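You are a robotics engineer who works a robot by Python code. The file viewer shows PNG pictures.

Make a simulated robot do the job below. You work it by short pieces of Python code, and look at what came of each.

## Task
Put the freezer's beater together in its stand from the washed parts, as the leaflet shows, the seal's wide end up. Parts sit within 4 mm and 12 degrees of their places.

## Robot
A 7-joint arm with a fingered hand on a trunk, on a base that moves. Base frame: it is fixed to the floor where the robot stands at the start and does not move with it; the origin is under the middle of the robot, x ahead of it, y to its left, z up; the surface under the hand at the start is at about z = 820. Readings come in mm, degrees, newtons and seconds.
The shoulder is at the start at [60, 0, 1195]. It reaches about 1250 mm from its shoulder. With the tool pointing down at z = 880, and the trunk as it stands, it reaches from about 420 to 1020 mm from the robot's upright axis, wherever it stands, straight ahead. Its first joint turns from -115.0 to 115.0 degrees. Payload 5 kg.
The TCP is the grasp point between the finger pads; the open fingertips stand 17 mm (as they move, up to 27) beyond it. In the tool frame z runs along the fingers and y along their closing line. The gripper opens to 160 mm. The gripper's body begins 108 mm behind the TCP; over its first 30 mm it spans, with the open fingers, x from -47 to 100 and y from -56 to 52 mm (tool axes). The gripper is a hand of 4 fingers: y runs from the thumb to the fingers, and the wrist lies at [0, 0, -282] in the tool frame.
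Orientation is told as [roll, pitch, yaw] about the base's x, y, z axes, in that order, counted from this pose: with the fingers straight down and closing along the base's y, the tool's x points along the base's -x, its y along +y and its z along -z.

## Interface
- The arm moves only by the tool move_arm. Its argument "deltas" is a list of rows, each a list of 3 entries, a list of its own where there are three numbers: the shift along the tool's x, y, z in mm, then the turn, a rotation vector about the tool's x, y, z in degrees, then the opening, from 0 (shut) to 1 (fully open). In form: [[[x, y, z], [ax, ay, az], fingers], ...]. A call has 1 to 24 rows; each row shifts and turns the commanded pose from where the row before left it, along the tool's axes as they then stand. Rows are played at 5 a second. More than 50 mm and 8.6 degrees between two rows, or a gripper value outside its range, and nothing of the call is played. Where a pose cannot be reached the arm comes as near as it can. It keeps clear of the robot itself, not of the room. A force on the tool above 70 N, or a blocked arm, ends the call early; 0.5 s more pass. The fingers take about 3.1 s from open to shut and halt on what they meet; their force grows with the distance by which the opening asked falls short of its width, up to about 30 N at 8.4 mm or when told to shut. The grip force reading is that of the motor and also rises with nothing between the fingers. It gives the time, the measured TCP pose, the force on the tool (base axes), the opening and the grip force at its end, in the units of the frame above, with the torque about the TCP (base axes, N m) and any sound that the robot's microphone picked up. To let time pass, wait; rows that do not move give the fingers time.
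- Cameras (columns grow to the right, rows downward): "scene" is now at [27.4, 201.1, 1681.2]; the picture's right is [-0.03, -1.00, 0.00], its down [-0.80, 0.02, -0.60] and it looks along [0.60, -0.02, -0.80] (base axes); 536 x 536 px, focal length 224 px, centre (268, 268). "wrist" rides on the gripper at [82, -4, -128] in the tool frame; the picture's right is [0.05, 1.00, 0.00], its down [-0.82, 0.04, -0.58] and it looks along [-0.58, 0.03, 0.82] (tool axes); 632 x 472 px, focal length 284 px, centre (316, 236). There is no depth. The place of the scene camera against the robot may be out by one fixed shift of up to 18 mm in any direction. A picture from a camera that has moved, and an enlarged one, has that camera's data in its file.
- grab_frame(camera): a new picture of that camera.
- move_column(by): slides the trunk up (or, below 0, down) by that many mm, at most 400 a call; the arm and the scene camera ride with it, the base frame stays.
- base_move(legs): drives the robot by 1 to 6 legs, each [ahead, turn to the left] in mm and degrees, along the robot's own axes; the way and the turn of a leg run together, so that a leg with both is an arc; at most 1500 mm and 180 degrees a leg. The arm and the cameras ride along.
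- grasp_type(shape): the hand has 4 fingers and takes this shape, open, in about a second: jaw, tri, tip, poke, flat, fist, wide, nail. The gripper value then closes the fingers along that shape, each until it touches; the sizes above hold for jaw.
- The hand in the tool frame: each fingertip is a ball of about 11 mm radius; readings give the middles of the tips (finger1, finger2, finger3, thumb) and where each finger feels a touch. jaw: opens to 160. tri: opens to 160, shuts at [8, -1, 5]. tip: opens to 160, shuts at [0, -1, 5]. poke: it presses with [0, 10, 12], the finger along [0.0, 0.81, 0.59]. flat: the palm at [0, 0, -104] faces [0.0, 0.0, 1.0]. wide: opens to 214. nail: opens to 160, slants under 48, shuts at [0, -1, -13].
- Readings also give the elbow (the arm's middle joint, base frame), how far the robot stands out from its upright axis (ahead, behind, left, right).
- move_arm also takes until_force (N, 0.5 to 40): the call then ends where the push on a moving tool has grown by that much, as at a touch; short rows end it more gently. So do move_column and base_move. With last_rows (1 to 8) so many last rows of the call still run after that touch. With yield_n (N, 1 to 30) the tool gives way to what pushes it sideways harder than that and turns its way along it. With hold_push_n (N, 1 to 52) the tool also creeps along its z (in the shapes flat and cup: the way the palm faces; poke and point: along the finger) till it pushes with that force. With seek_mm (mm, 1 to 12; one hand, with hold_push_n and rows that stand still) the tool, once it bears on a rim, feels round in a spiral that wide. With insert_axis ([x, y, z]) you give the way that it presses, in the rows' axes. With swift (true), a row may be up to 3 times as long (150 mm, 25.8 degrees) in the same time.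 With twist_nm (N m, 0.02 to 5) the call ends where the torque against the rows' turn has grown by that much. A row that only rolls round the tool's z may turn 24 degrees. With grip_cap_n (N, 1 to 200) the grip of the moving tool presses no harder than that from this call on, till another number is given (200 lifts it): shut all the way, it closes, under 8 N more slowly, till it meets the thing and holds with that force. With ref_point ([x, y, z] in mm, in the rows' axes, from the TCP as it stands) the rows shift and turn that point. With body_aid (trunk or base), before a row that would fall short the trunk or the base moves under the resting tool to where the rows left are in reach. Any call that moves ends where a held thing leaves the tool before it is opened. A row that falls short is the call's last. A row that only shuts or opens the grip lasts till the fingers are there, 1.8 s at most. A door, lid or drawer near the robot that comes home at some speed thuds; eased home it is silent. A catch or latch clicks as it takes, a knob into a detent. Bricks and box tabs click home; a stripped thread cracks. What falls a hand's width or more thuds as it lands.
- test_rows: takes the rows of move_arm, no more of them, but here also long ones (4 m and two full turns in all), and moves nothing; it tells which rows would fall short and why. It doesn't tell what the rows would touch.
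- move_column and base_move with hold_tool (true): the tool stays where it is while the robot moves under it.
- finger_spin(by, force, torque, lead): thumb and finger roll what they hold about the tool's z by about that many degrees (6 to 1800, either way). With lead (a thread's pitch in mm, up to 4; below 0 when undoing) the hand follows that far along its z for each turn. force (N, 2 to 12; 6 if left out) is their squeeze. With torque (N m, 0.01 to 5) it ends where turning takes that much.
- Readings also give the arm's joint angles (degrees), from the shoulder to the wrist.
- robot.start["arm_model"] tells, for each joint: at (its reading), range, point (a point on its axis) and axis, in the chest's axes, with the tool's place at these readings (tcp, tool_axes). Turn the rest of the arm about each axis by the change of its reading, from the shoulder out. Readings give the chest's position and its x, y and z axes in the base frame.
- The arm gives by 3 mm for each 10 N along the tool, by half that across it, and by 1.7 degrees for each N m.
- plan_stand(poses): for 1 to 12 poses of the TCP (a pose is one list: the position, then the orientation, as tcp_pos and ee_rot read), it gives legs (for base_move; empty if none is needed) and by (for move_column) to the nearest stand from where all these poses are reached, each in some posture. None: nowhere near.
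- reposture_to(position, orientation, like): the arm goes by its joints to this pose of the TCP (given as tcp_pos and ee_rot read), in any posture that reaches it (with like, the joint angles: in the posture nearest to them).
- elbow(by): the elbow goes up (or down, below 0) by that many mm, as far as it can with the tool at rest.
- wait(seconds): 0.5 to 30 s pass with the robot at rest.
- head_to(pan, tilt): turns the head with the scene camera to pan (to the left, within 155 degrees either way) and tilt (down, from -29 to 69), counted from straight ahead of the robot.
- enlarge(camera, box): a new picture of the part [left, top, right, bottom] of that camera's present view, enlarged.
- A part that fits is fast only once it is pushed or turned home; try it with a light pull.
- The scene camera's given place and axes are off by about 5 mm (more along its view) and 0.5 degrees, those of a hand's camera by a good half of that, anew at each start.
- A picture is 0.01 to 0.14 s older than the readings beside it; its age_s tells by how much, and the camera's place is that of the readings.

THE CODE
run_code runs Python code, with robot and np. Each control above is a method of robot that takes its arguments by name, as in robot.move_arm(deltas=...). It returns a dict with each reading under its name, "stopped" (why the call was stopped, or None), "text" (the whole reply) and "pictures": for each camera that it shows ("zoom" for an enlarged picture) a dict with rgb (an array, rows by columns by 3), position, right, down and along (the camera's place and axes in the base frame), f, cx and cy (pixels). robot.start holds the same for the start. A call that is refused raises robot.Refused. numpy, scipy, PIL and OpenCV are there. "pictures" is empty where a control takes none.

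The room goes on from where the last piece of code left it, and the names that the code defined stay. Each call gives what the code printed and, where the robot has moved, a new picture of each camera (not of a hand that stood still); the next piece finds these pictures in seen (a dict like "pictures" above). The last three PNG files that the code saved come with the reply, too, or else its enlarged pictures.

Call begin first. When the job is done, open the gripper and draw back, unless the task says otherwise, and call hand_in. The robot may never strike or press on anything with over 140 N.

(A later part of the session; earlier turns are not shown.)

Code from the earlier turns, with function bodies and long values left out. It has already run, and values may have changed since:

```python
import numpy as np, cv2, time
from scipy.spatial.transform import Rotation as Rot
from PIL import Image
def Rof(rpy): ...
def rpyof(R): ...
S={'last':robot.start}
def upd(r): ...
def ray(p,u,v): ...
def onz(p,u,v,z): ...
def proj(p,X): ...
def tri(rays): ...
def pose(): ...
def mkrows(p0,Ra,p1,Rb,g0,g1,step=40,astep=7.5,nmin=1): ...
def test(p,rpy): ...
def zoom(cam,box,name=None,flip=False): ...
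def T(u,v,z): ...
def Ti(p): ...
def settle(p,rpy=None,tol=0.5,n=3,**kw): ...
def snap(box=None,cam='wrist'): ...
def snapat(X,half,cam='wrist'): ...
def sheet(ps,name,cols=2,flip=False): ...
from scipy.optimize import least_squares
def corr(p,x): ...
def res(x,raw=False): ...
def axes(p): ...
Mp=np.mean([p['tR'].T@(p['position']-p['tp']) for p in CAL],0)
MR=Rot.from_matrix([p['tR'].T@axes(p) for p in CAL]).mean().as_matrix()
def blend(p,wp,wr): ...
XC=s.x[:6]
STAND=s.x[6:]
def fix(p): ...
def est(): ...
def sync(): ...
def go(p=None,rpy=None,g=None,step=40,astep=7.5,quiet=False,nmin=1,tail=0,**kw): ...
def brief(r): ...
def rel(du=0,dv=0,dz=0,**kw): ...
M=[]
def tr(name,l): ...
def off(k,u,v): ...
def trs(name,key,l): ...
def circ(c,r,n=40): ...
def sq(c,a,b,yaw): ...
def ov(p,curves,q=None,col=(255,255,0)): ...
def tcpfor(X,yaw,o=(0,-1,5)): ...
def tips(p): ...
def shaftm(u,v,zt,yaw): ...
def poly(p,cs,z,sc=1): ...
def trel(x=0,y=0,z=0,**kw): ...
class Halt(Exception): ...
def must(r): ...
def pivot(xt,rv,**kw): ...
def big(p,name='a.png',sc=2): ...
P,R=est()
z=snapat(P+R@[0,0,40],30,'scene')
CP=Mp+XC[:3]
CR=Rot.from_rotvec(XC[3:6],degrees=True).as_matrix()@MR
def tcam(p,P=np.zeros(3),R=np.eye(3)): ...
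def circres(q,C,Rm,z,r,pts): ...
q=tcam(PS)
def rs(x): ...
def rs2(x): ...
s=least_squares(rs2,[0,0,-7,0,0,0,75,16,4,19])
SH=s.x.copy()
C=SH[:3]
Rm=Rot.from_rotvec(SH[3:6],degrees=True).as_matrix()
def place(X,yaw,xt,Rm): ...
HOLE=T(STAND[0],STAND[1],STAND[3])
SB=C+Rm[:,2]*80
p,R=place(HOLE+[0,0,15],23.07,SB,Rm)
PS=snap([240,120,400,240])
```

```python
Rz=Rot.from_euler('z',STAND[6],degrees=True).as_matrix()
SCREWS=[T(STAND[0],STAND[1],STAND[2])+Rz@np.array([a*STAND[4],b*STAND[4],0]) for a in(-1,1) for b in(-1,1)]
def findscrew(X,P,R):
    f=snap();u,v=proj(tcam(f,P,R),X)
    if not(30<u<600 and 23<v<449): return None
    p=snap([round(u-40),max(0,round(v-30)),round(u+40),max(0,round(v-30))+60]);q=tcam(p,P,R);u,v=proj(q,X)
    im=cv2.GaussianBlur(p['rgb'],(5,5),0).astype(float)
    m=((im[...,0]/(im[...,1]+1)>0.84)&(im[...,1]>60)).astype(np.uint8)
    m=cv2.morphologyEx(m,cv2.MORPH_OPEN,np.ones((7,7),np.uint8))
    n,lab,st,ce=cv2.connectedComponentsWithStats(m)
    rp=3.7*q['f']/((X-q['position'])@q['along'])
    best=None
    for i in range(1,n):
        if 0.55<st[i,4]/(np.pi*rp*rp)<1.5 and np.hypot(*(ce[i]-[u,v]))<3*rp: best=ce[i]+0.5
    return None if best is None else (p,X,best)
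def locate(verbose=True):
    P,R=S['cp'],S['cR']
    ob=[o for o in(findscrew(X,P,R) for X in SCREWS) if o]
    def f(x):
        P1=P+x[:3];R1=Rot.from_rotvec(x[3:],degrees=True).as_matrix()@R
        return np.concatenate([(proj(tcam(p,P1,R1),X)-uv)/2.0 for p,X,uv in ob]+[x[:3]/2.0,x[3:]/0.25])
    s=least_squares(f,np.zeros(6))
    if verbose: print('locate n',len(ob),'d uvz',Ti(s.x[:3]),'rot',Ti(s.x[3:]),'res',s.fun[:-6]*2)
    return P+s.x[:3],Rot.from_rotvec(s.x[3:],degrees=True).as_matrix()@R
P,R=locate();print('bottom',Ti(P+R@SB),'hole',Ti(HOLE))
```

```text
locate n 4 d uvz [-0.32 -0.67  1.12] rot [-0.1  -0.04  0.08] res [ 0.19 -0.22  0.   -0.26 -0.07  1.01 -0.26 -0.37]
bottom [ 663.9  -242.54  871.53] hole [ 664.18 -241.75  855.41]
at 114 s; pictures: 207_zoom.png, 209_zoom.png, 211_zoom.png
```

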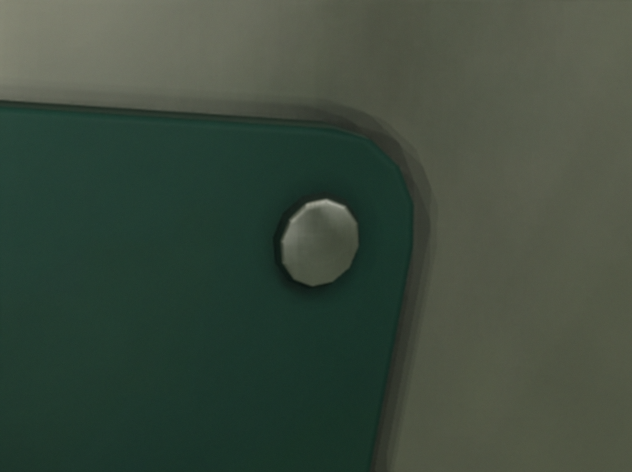

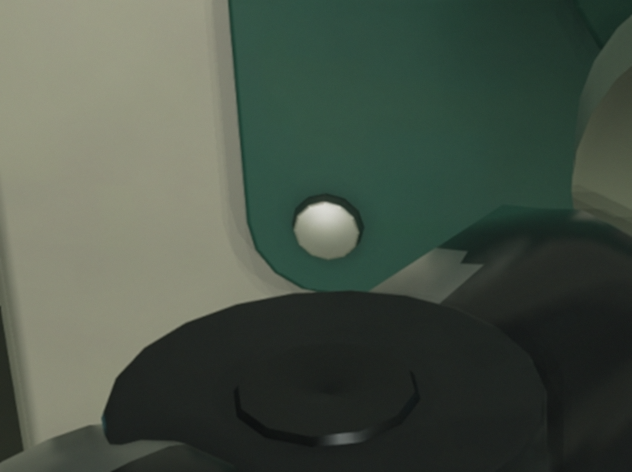

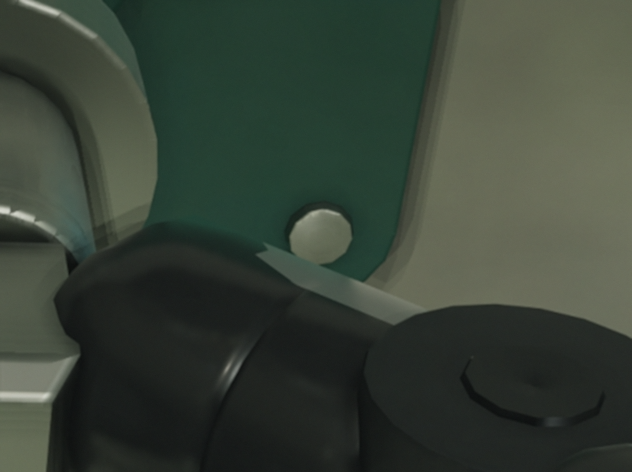

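```python
def creep(dist,st=1.5,lim=2.5,box=None,base=None):
    ims=[]
    F0=np.array(upd(robot.wait(seconds=.5))['mean force']) if base is None else np.array(base)
    d=0
    while d<dist-1e-6:
        s_=min(st,dist-d);d+=s_
        r=must(rel(dz=-s_,tail=3,quiet=True));F=np.array(r['mean force'])
        print('z %.1f'%S['cp'][2],'F',Ti(F),'T',Ti(r['ft_torque']),'gap',r['finger_gap'],[v for k,v in r.items() if 'sound' in k])
        if box: ims.append(snap(box))
        if np.linalg.norm(F-F0)>lim: print('touch');break
    return ims
must(rel(0.3,0.7,-11,step=4))
ims=creep(14,2,box=[260,140,372,224])
sheet(ims[-6:],'a.png',3)
```

```text
t 115.4 uvz [ 661.28 -242.35  934.5 ] cmd [ 663.26 -241.42  933.59] rot [1.6, -0.2, 23.3] F [ 0.01 -0.22 -2.  ] T [0.0, -0.03, -0.02] gap 9.2 gf 15.3 stop None {'touch': [None, [-0.3, 5.2, 4.9], None, [-0.4, -5.3, 4.6]]}
z 931.6 F [ 0.28 -0.18 -1.8 ] T [-0.    0.02 -0.01] gap 9.2 []
z 929.6 F [-0.1   0.24 -1.88] T [ 0.01  0.01 -0.01] gap 9.2 []
z 927.6 F [-0.25  0.21 -1.61] T [-0.01  0.05  0.  ] gap 9.2 []
z 925.6 F [ 0.01  0.27 -1.54] T [-0.01  0.   -0.02] gap 9.2 []
z 923.6 F [-0.01  0.18 -1.48] T [-0.01 -0.02  0.03] gap 9.2 []
z 921.6 F [ 0.15  0.01 -1.65] T [ 0.    0.   -0.01] gap 9.2 []
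z 919.6 F [ 0.17  0.08 -1.59] T [ 0.02  0.   -0.02] gap 9.2 []
at 122 s; pictures: scene, wrist, a.png
```

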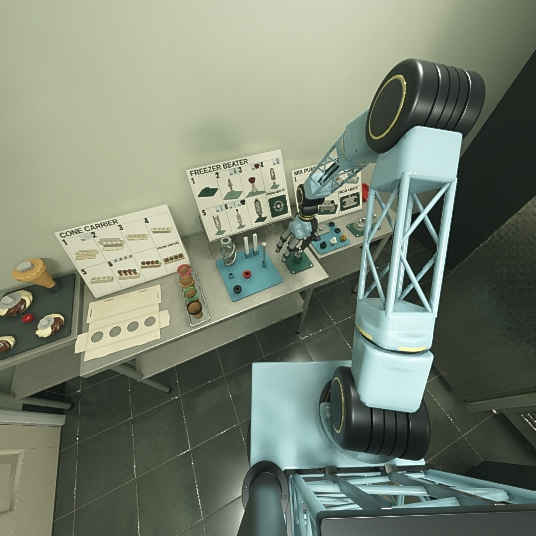

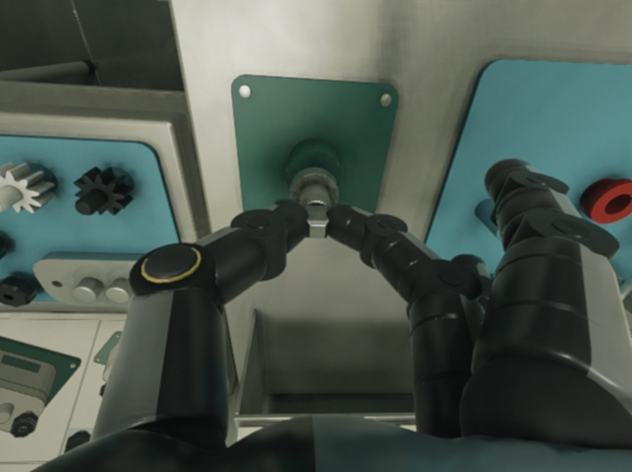

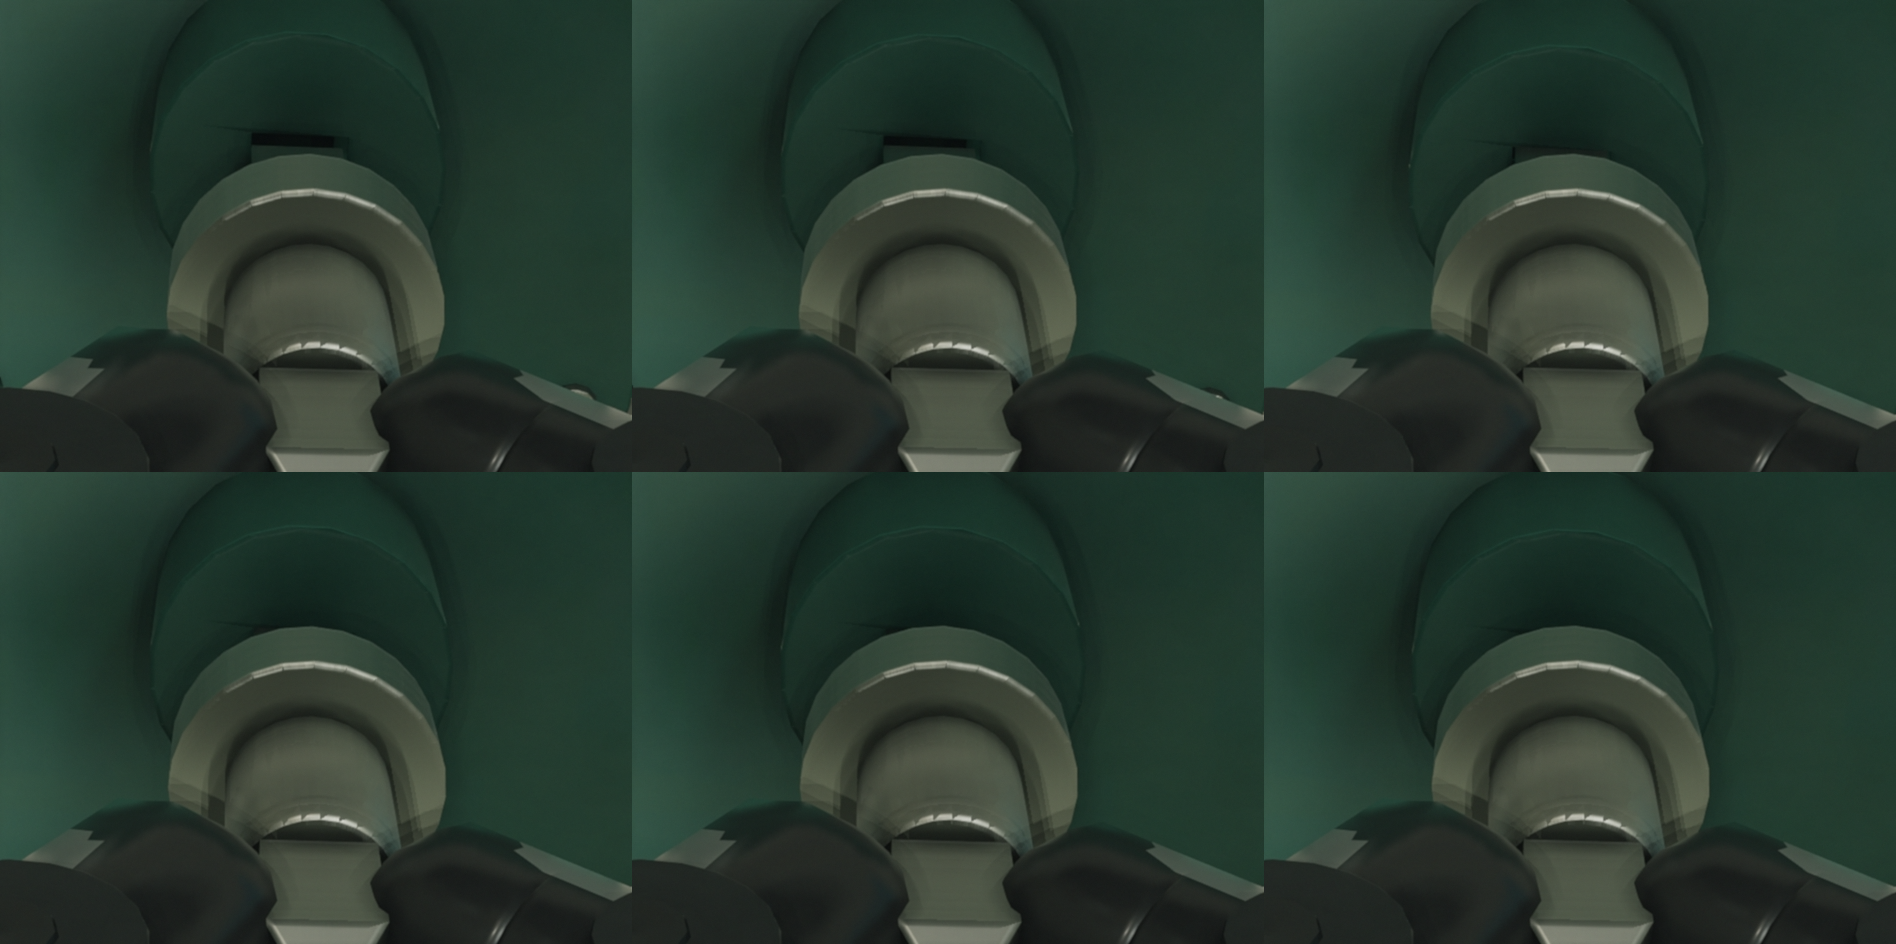

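```python
ims=creep(28,2,lim=3.5,box=[260,140,372,224])
z=snapat(HOLE+[0,0,20],30,'scene')
sheet([ims[-1],z],'a.png',2)
```

```text
z 917.6 F [ 0.18  0.05 -1.71] T [ 0.    0.   -0.01] gap 9.2 []
z 915.6 F [ 0.13  0.21 -1.68] T [ 0.01  0.03 -0.01] gap 9.2 []
z 913.6 F [-0.08 -0.   -1.43] T [ 0.03 -0.04 -0.02] gap 9.2 []
z 911.6 F [-0.09  0.67 -1.95] T [ 0.02  0.01 -0.04] gap 9.2 []
z 909.6 F [ 0.25  0.38 -1.7 ] T [ 0.04  0.   -0.01] gap 9.2 []
z 907.6 F [-0.07  0.32 -1.48] T [ 0.    0.01 -0.01] gap 9.2 []
z 905.6 F [ 0.05  0.09 -1.58] T [ 0.01 -0.02 -0.02] gap 9.2 []
z 903.6 F [ 0.09  0.27 -1.93] T [0.04 0.04 0.04] gap 9.2 []
z 901.6 F [-0.04  0.35 -0.83] T [0.01 0.03 0.01] gap 9.2 []
z 899.6 F [-0.24  0.17  2.21] T [ 0.02 -0.02 -0.02] gap 9.2 []
touch
at 132 s; pictures: scene, wrist, a.png
```

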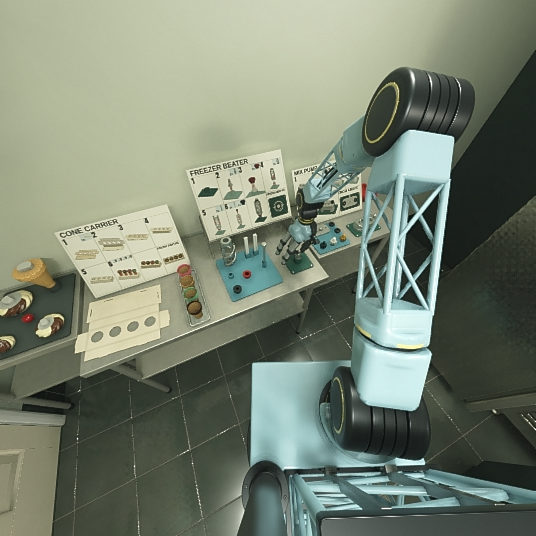

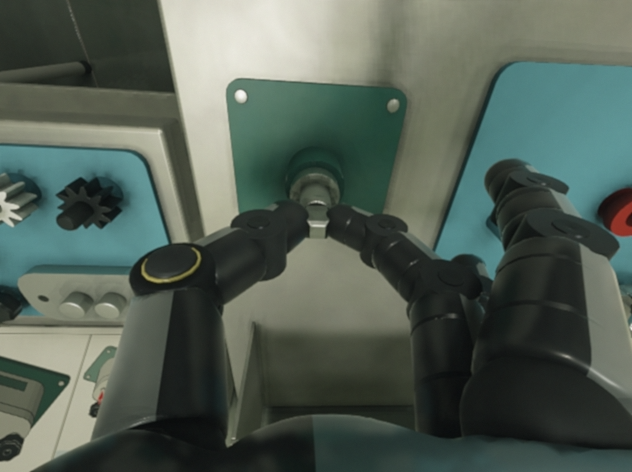

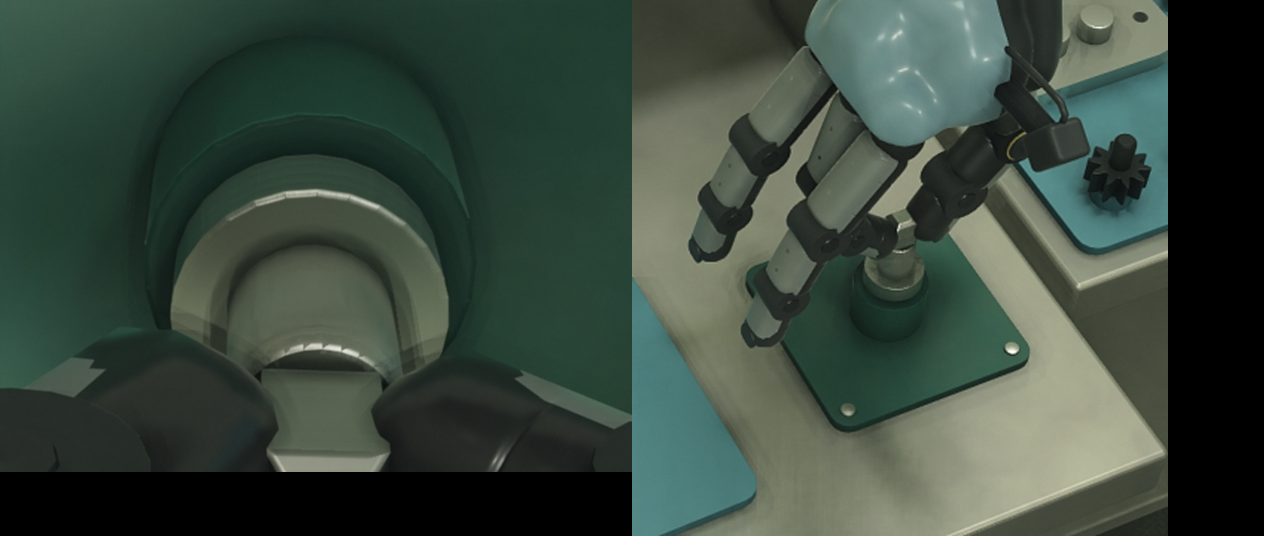

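```python
creep(2,1,lim=6)
must(rel(dz=2.5,tail=2))
must(go(g=0.16,tail=3))
must(rel(dz=20,step=6))
must(rel(du=-30,dv=-8,dz=25,step=15,tail=3))
P,R=locate()
p=snapat(HOLE+[0,0,25],60);z=snapat(HOLE+[0,0,20],22,'scene')
u0,v0=STAND[:2]
def shaftm(u,v,zt,yaw):
    return [sq(T(u,v,zt),3.7,3.7,yaw),sq(T(u,v,zt-3.5),6,6,yaw),sq(T(u,v,zt-18),6,6,yaw),circ(T(u,v,zt-40),16),circ(T(u,v,zt-50),16)]
sheet([p,ov(p,shaftm(u0,v0,906,23)+[circ(HOLE,20)],tcam(p,P,R)),z],'a.png')
```

```text
z 898.6 F [-0.5   0.34  4.21] T [ 0.04 -0.01 -0.01] gap 9.3 []
z 897.6 F [-0.61 -0.16  7.16] T [ 0.02  0.02 -0.02] gap 9.6 []
t 134.8 uvz [ 664.64 -242.36  902.7 ] cmd [ 663.26 -241.42  900.09] rot [1.6, -0.2, 23.3] F [-0.07  0.16  3.9 ] T [0.01, 0.01, 0.02] gap 9.6 gf 15.1 stop None {'touch': [None, [0.3, 6.5, 4.9], None, [0.2, -6.1, 4.2]]}
t 138.0 uvz [ 664.79 -241.99  903.  ] cmd [ 663.26 -241.42  900.09] rot [1.6, -0.2, 23.3] F [ 0.09  0.05 -0.08] T [0.0, -0.02, -0.01] gap 27.6 gf 0.1 stop None {}
t 139.2 uvz [ 662.96 -243.5   921.1 ] cmd [ 663.26 -241.42  920.09] rot [1.6, -0.3, 23.3] F [ 0.69  0.36 -0.5 ] T [-0.01, 0.0, -0.01] gap 27.6 gf 0.0 stop None {}
t 140.5 uvz [ 632.73 -250.98  945.5 ] cmd [ 633.26 -249.42  945.09] rot [1.6, -0.3, 23.3] F [-0.21 -0.04  0.06] T [0.03, 0.0, 0.01] gap 27.6 gf 0.0 stop None {}
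locate n 2 d uvz [-1.19 -1.3  -0.09] rot [-0.07  0.04  0.11] res [-0.17  0.31  0.04 -0.43]
at 141 s; pictures: scene, wrist, a.png
```

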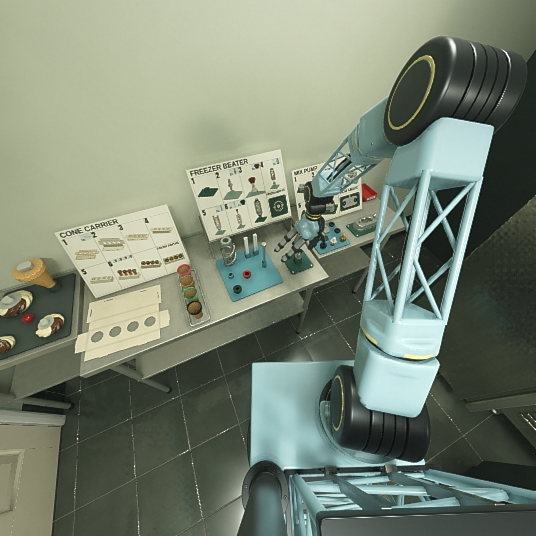

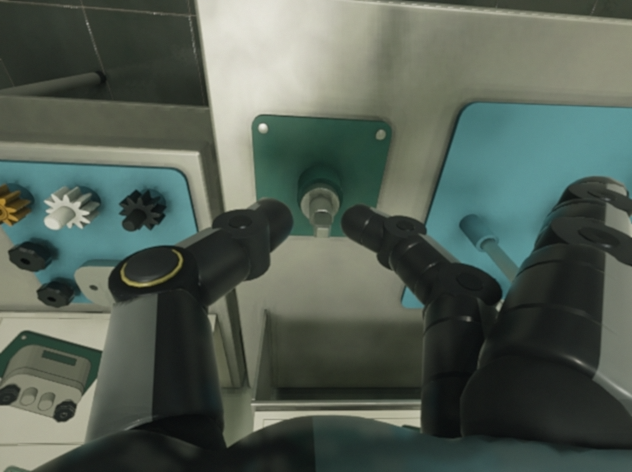

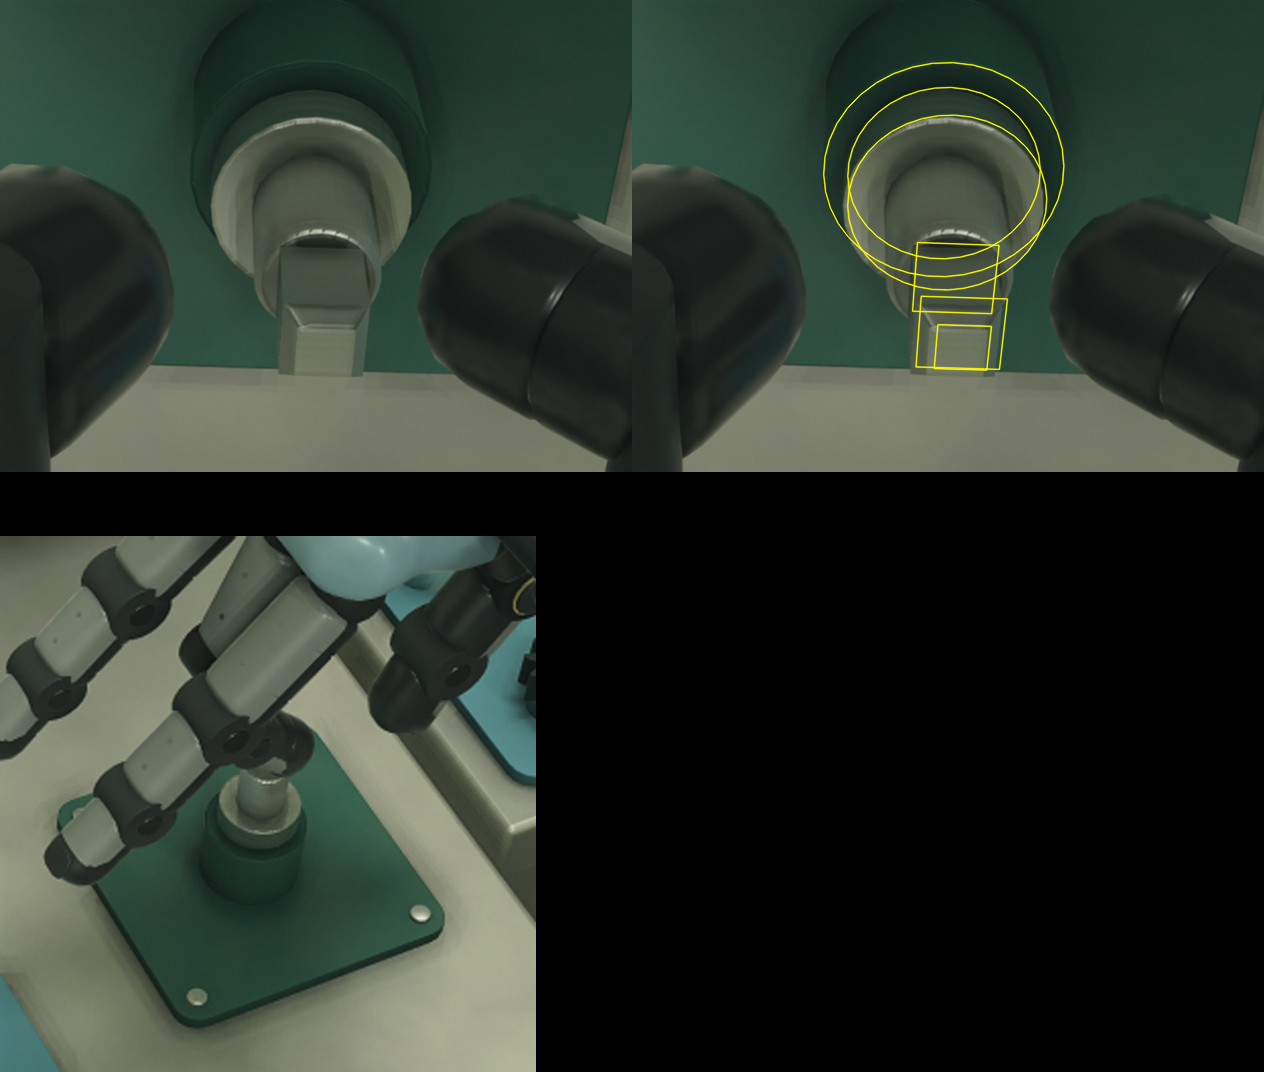

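```python
def fitcirc(p,q,pts,z,sc=1):
    X=np.array([Ti(onz(q,u/sc,v/sc,z))[:2] for u,v in pts])
    s=least_squares(lambda x:np.linalg.norm(X-x[:2],axis=1)-x[2],[*X.mean(0),10]);return s.x
p=M[0]['seal']
print(fitcirc(p,fix(p),[(223,195),(469,206),(350,320),(345,82)],849.2),fitcirc(p,fix(p),[(285,200),(407,207),(344,145),(348,264)],849.2))
must(go(T(600,-250,1000),[0,0,23],g=0.34))
must(go(T(610,17,1000)))
must(go(T(680.5,17,930),step=25))
must(go(tcpfor(T(680.5,16,880),23),step=15,until_force=6,tail=3))
p=snapat(T(680.5,16,845),80);PS=p
q=tcam(p,S['cp'],S['cR'])
big(ov(p,[circ(T(680.5,16,849.2),18),circ(T(680.5,16,849.2),9),circ(T(680.5,16,840),18)],q))
z=snapat(T(680,16,860),40,'scene');big(z,'b.png',1)
```

```text
[682.14  15.62  20.04] [682.14  15.58   9.99]
t 141.4 uvz [ 598.78 -252.65 1001.3 ] cmd [ 600. -250. 1000.] rot [-0.2, 0.0, 22.8] F [-0.63 -0.71  0.4 ] T [0.04, 0.06, 0.04] gap 55.2 gf 0.0 stop None {}
t 143.3 uvz [ 610.24   17.23 1001.9 ] cmd [ 610.   17. 1000.] rot [-0.3, 0.0, 22.7] F [-1.19 -0.25  0.6 ] T [0.04, 0.0, 0.0] gap 55.6 gf 0.1 stop None {}
t 144.6 uvz [678.43  14.58 932.6 ] cmd [680.5  17.  930. ] rot [-0.2, 0.0, 22.7] F [-1.07 -0.74 -0.3 ] T [0.01, -0.06, 0.01] gap 55.6 gf 0.0 stop None {}
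t 147.2 uvz [680.19  16.43 886.4 ] cmd [680.5  17.  885. ] rot [-0.2, -0.1, 22.7] F [-0.36  0.28 -0.26] T [0.0, 0.01, 0.03] gap 55.6 gf 0.1 stop None {}
at 147 s; pictures: scene, wrist, a.png, b.png
```

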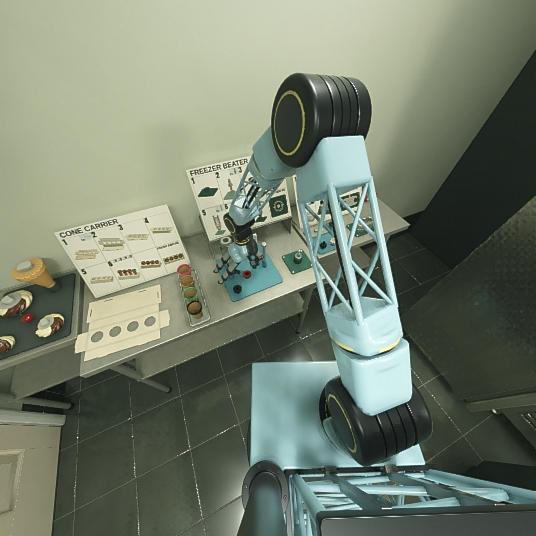

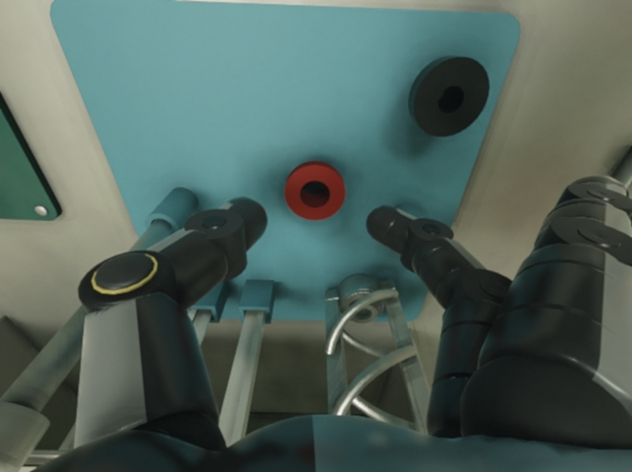

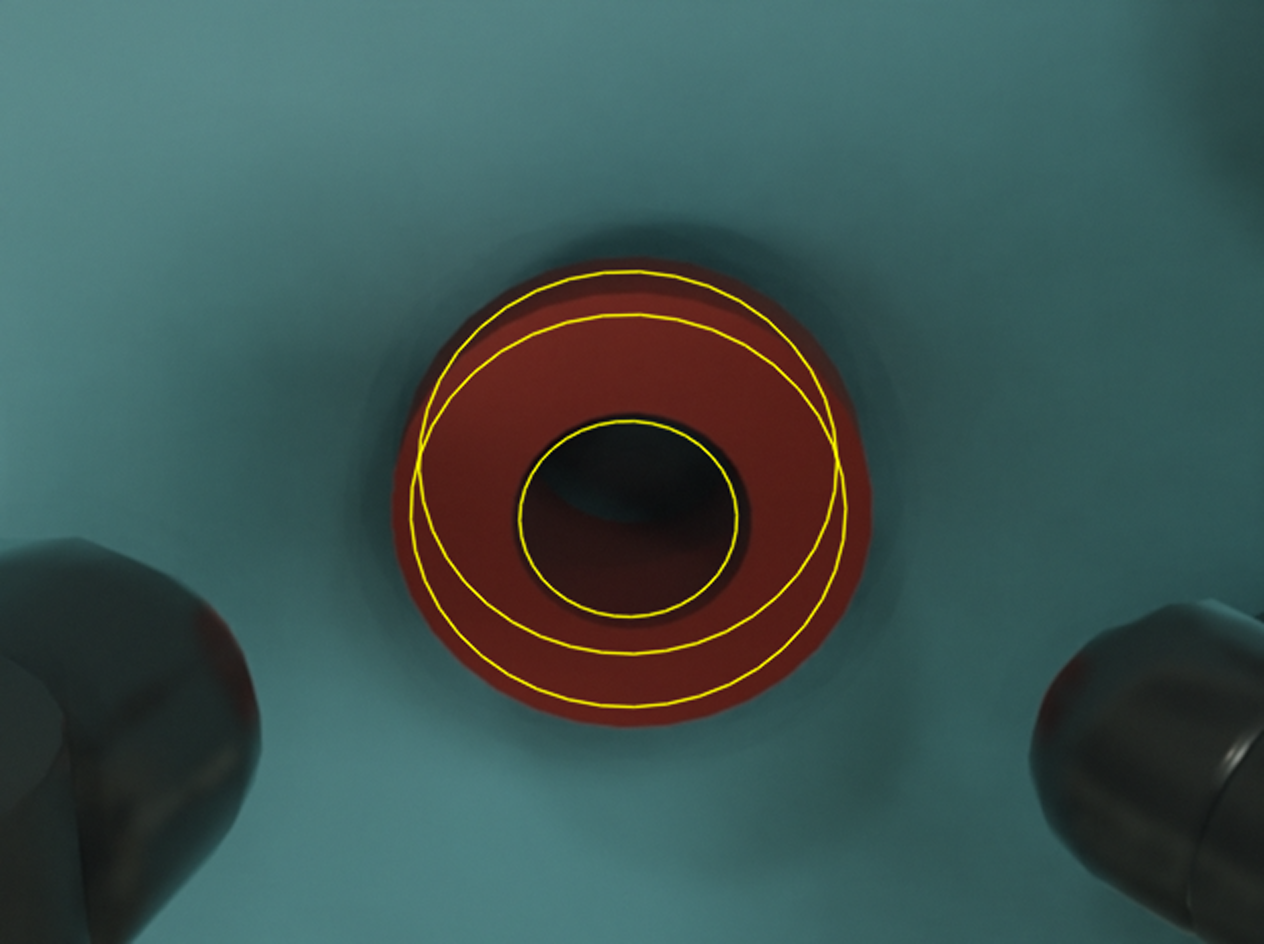

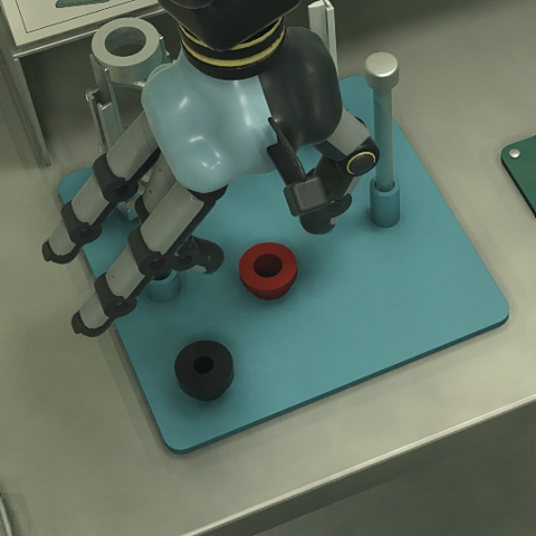

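```python
print(fitcirc(PS,q,[(392,510),(872,510),(632,727),(630,292)],849.2,2))
must(go(T(680.5,16.3,850),step=8,until_force=4,tail=3))
p=snap([226,155,406,290]);PS=p
q=tcam(p,S['cp'],S['cR'])
big(ov(p,[circ(T(680.5,16.3,849.2),20),circ(T(680.5,16.3,849.2),9.8),circ(T(680.5,16.3,840.5),20)],q))
z=snapat(T(680,16,860),40,'scene');big(z,'b.png',1)
```

```text
[680.6   16.32  19.9 ]
t 149.4 uvz [679.72  15.33 851.5 ] cmd [680.5  16.3 850. ] rot [-0.2, -0.1, 22.7] F [ 0.08  0.22 -0.02] T [0.01, -0.01, -0.01] gap 55.6 gf 0.0 stop None {}
at 149 s; pictures: scene, wrist, a.png, b.png
```

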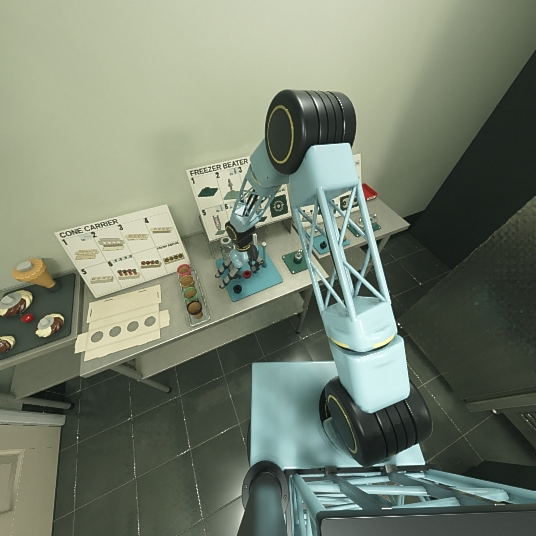

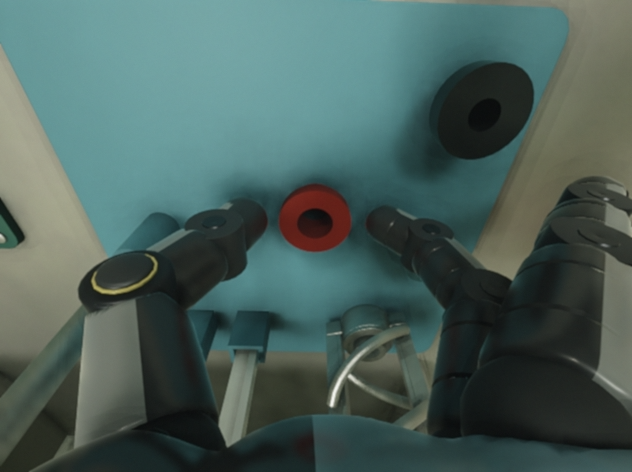

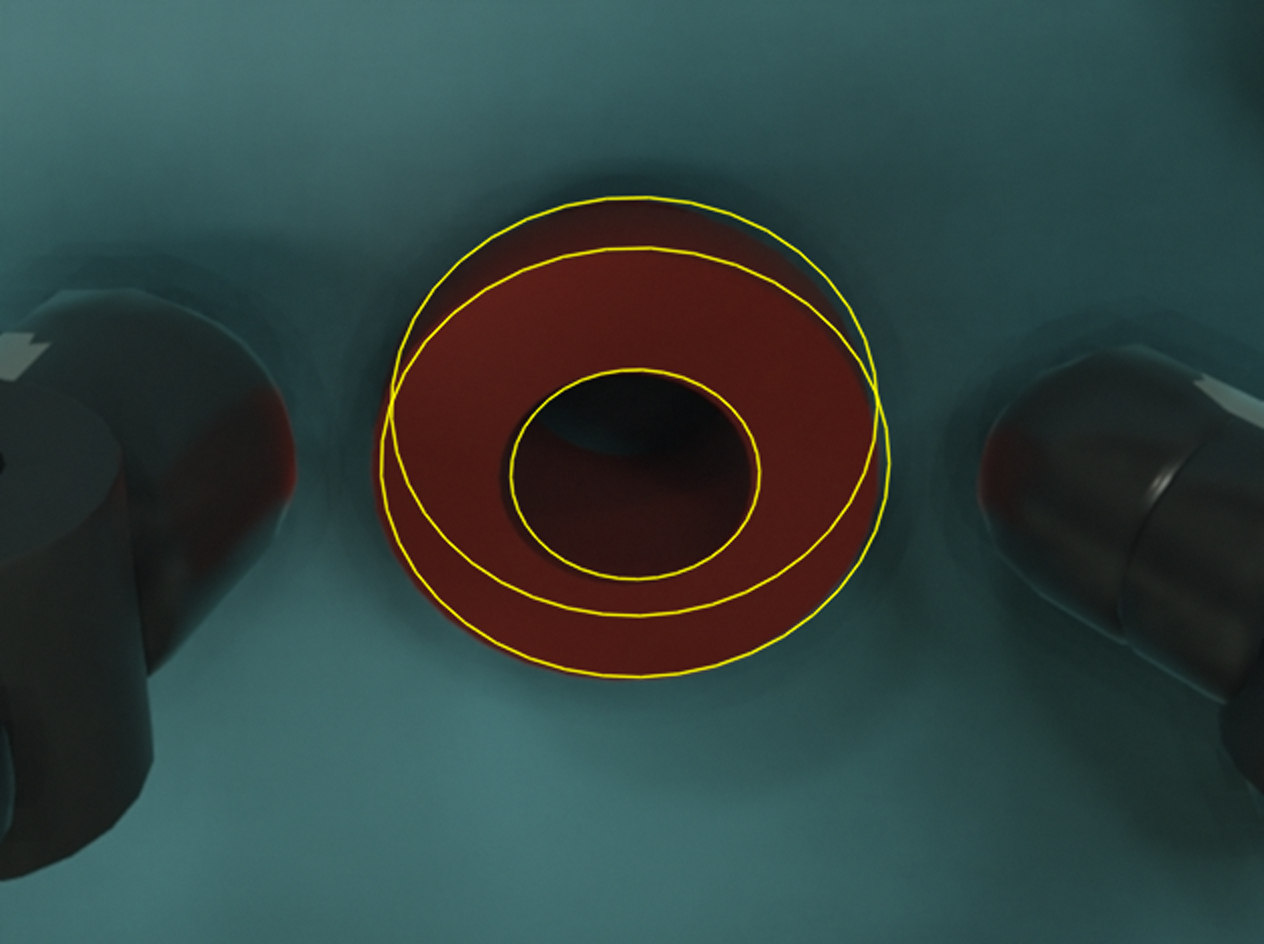

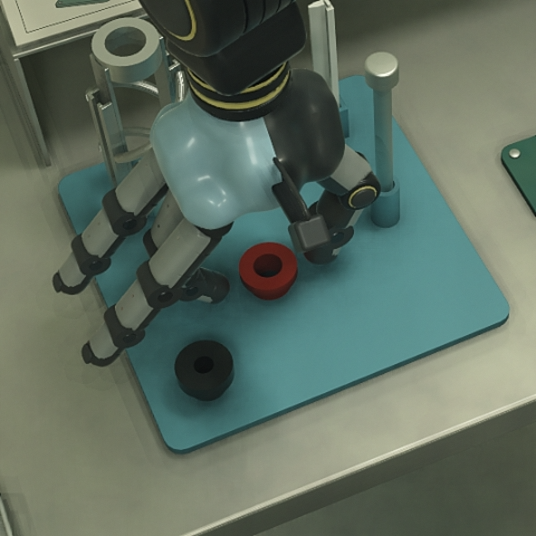

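```python
must(rel(-0.8,-0.7,-0.7))
go(g=0.275,tail=2)
r=go(g=0,tail=4,grip_cap_n=14)
B2=[256,172,376,262]
ims=[snap(B2)]
must(rel(dz=6,step=2,tail=3));ims.append(snap(B2))
must(rel(dz=30,step=5,tail=3));ims.append(snap(B2))
sheet(ims,'a.png',3);PS=ims[-1];big(PS,'b.png')
```

```text
t 149.9 uvz [678.    15.63 851.3 ] cmd [679.7  15.6 849.3] rot [-0.2, -0.1, 22.7] F [ 0.83 -0.35  0.  ] T [0.01, -0.01, 0.0] gap 55.6 gf 0.0 stop None {}
t 151.5 uvz [678.1   15.59 851.3 ] cmd [679.7  15.6 849.3] rot [-0.2, -0.1, 22.7] F [ 0.06 -0.04 -0.08] T [-0.03, 0.0, 0.02] gap 43.6 gf 0.1 stop None {}
t 153.7 uvz [678.1   15.59 851.3 ] cmd [679.7  15.6 849.3] rot [-0.2, -0.1, 22.7] F [ 0.14 -0.01  0.31] T [0.01, 0.04, -0.02] gap 33.5 gf 13.9 stop None {'touch': [None, [-0.2, 20.0, 6.0], None, [0.1, -19.3, 4.2]]}
t 155.0 uvz [679.12  14.17 856.3 ] cmd [679.7  15.6 855.3] rot [-0.2, -0.1, 22.7] F [-0.03 -0.07 -0.17] T [-0.02, -0.01, 0.02] gap 33.5 gf 14.2 stop None {'touch': [None, [-0.2, 19.8, 6.6], None, [0.2, -19.1, 3.5]]}
t 156.9 uvz [679.05  15.29 885.6 ] cmd [679.7  15.6 885.3] rot [-0.2, -0.1, 22.7] F [0.   0.09 0.2 ] T [0.01, -0.02, 0.01] gap 33.5 gf 13.7 stop None {'touch': [None, [-0.2, 20.4, 6.4], None, [-0.4, -18.8, 4.2]]}
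at 157 s; pictures: scene, wrist, a.png, b.png
```

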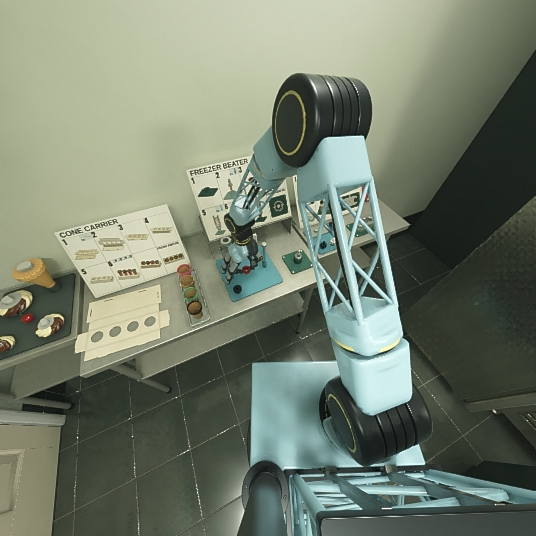

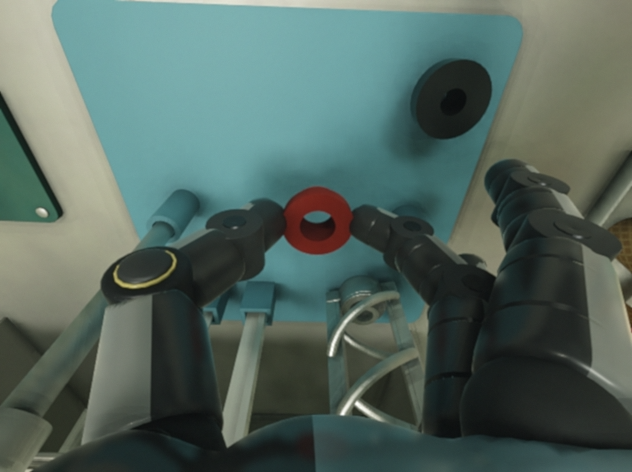

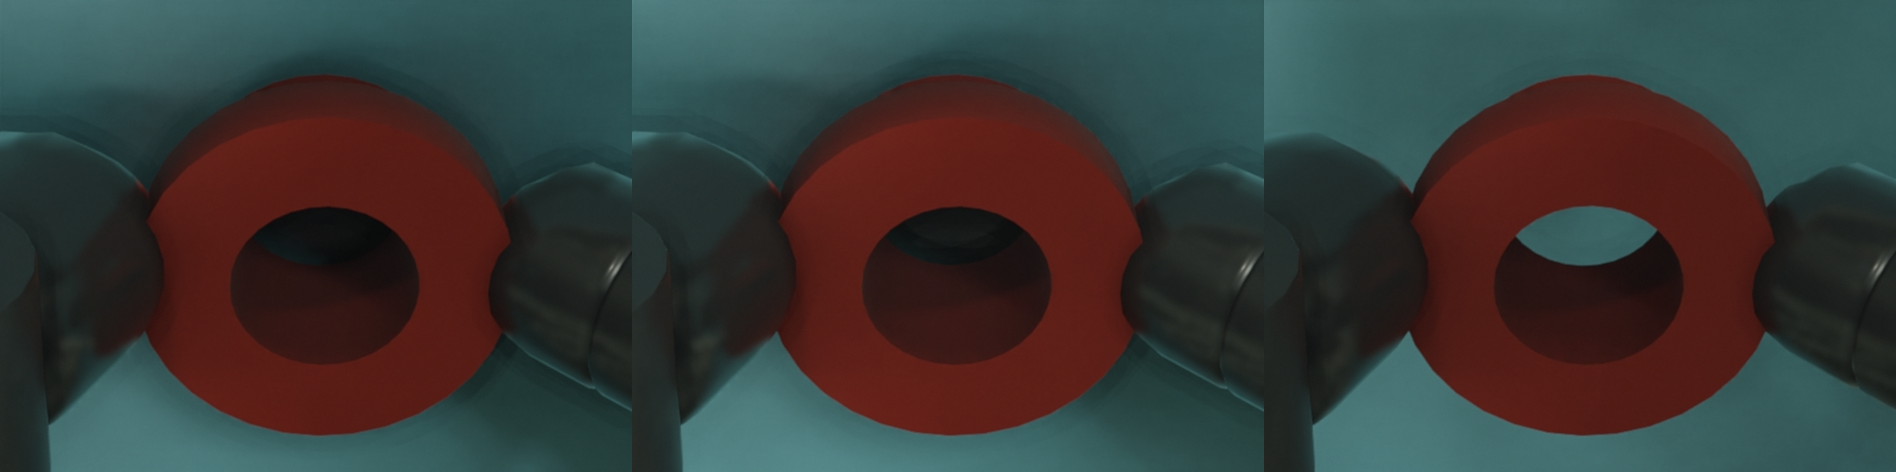

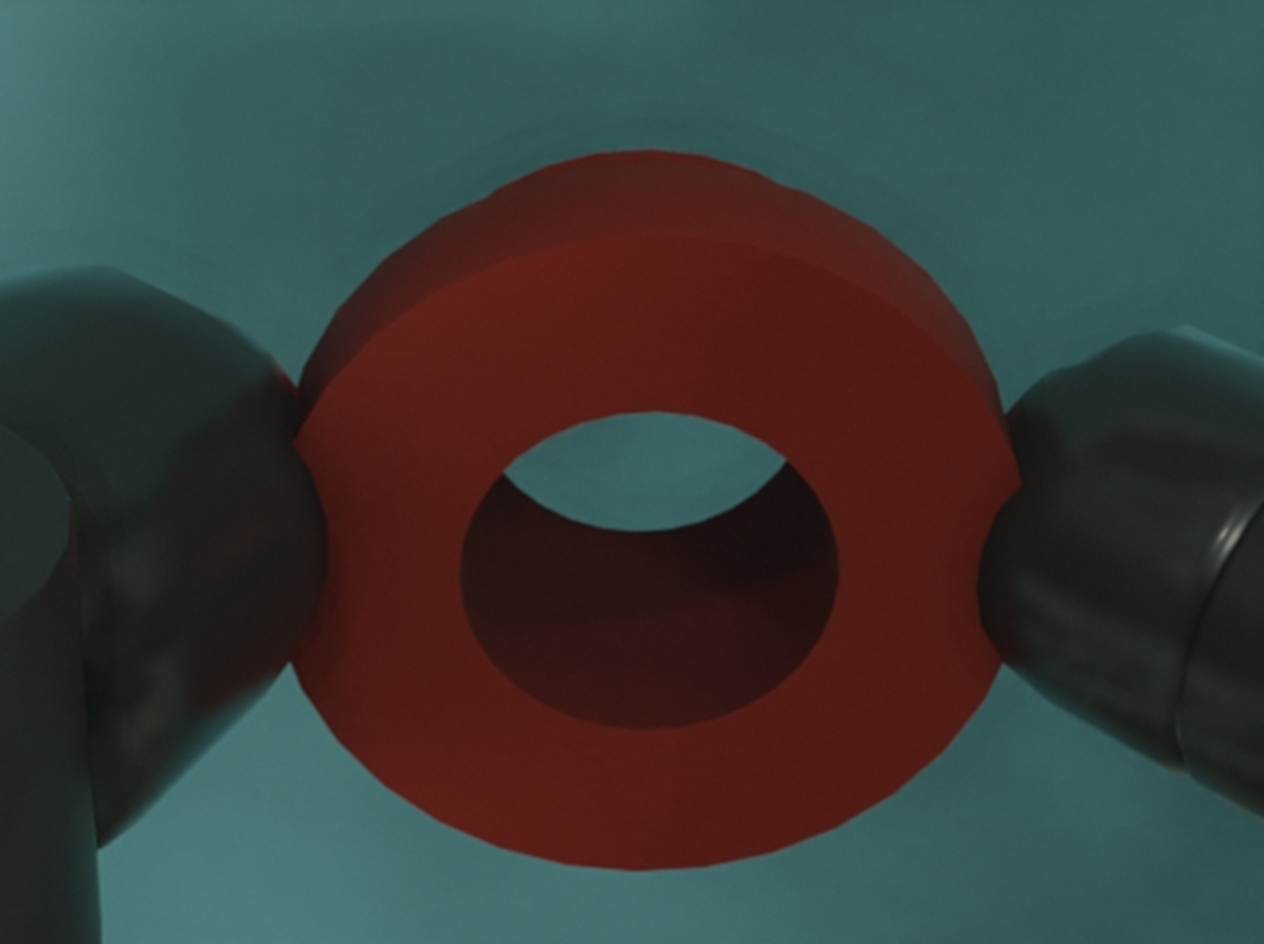

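```python
q=tcam(PS)
def rs(x):
    C=x[:3];Rm=Rot.from_rotvec([x[3],x[4],0],degrees=True).as_matrix();ri,H=x[5:7]
    return np.r_[circres(q,C,Rm,0,19.95,np.array([(660,235),(641,870),(385,785),(896,793),(295,442),(1019,483)])/2),
      circres(q,C,Rm,0,ri,np.array([(461,575),(838,570),(655,411),(645,729),(503,472),(787,460)])/2),
      circres(q,C,Rm,H,ri,np.array([(503,472),(640,531),(787,460)])/2),(H-19.5)/1.5,(C[2]-0.7)/1]
s=least_squares(rs,[0,0,0,0,0,9.8,20]);print(s.x,s.fun)
C=s.x[:3];Rm=Rot.from_rotvec([s.x[3],s.x[4],0],degrees=True).as_matrix();HS=s.x[6];SB=C+Rm[:,2]*HS;print(SB)
must(go(T(640,15,930),step=12))
must(go(T(605,15,960),step=15))
must(go(T(605,-242,960),step=25))
p,R=place(T(STAND[0],STAND[1],907+8),23.07,SB,Rm)
must(go(p+[0,0,20],R,step=12));must(go(p,R,step=5,tail=4))
P,R=locate();print('bottom',Ti(P+R@SB))
PS=snap([240,150,400,270]);big(ov(PS,shaftm(u0,v0,907,23)+[circ(HOLE,20)],tcam(PS,P,R)))
z=snapat(HOLE+[0,0,50],25,'scene');big(z,'b.png',1)
```

```text
[-1.85  0.76  0.14  0.61 -0.25  9.98 20.15] [-0.13 -0.69  0.29  0.91  0.29 -0.28 -0.41 -0.17  0.45  0.15 -0.16  0.01  0.41 -0.34  0.07  0.44 -0.56]
[-1.94  0.55 20.29]
t 158.3 uvz [640.27  14.26 931.7 ] cmd [640.  15. 930.] rot [-0.2, -0.2, 22.8] F [ 0.   0.  -0.5] T [0.02, -0.04, -0.01] gap 33.5 gf 14.1 stop None {'touch': [None, [-0.2, 20.5, 6.2], None, [0.3, -19.0, 3.8]]}
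t 159.5 uvz [604.29  13.45 961.5 ] cmd [605.  15. 960.] rot [-0.2, -0.2, 22.8] F [ 0.74 -0.31  0.6 ] T [0.02, -0.02, -0.02] gap 33.5 gf 13.8 stop None {'touch': [None, [-0.2, 19.5, 6.5], None, [-1.1, -18.8, 4.0]]}
t 162.4 uvz [ 602.55 -244.03  960.  ] cmd [ 605. -242.  960.] rot [-0.1, 0.0, 22.8] F [ 0.01 -0.22 -0.3 ] T [0.01, 0.0, 0.0] gap 33.5 gf 14.1 stop None {'touch': [None, [0.1, 19.6, 5.4], None, [0.2, -19.7, 4.3]]}
t 163.8 uvz [ 661.04 -242.9   956.7 ] cmd [ 662.33 -242.51  955.29] rot [0.3, -0.1, 22.8] F [ 0.49  0.12 -0.9 ] T [-0.02, 0.0, -0.01] gap 33.5 gf 13.5 stop None {'touch': [None, [-0.1, 19.8, 5.8], None, [-0.2, -18.4, 4.1]]}
t 165.5 uvz [ 663.43 -243.15  935.5 ] cmd [ 662.33 -242.51  935.29] rot [0.5, 0.3, 23.4] F [ 0.09  0.39 -0.25] T [-0.01, 0.01, 0.01] gap 33.5 gf 14.2 stop None {'touch': [None, [0.5, 20.3, 6.2], None, [0.4, -19.0, 4.3]]}
locate n 2 d uvz [ 0.27 -0.91 -0.18] rot [-0.06 -0.01  0.19] res [-0.04  0.58 -0.05 -0.59]
bottom [ 664.45 -242.67  914.82]
at 166 s; pictures: scene, wrist, a.png, b.png
```

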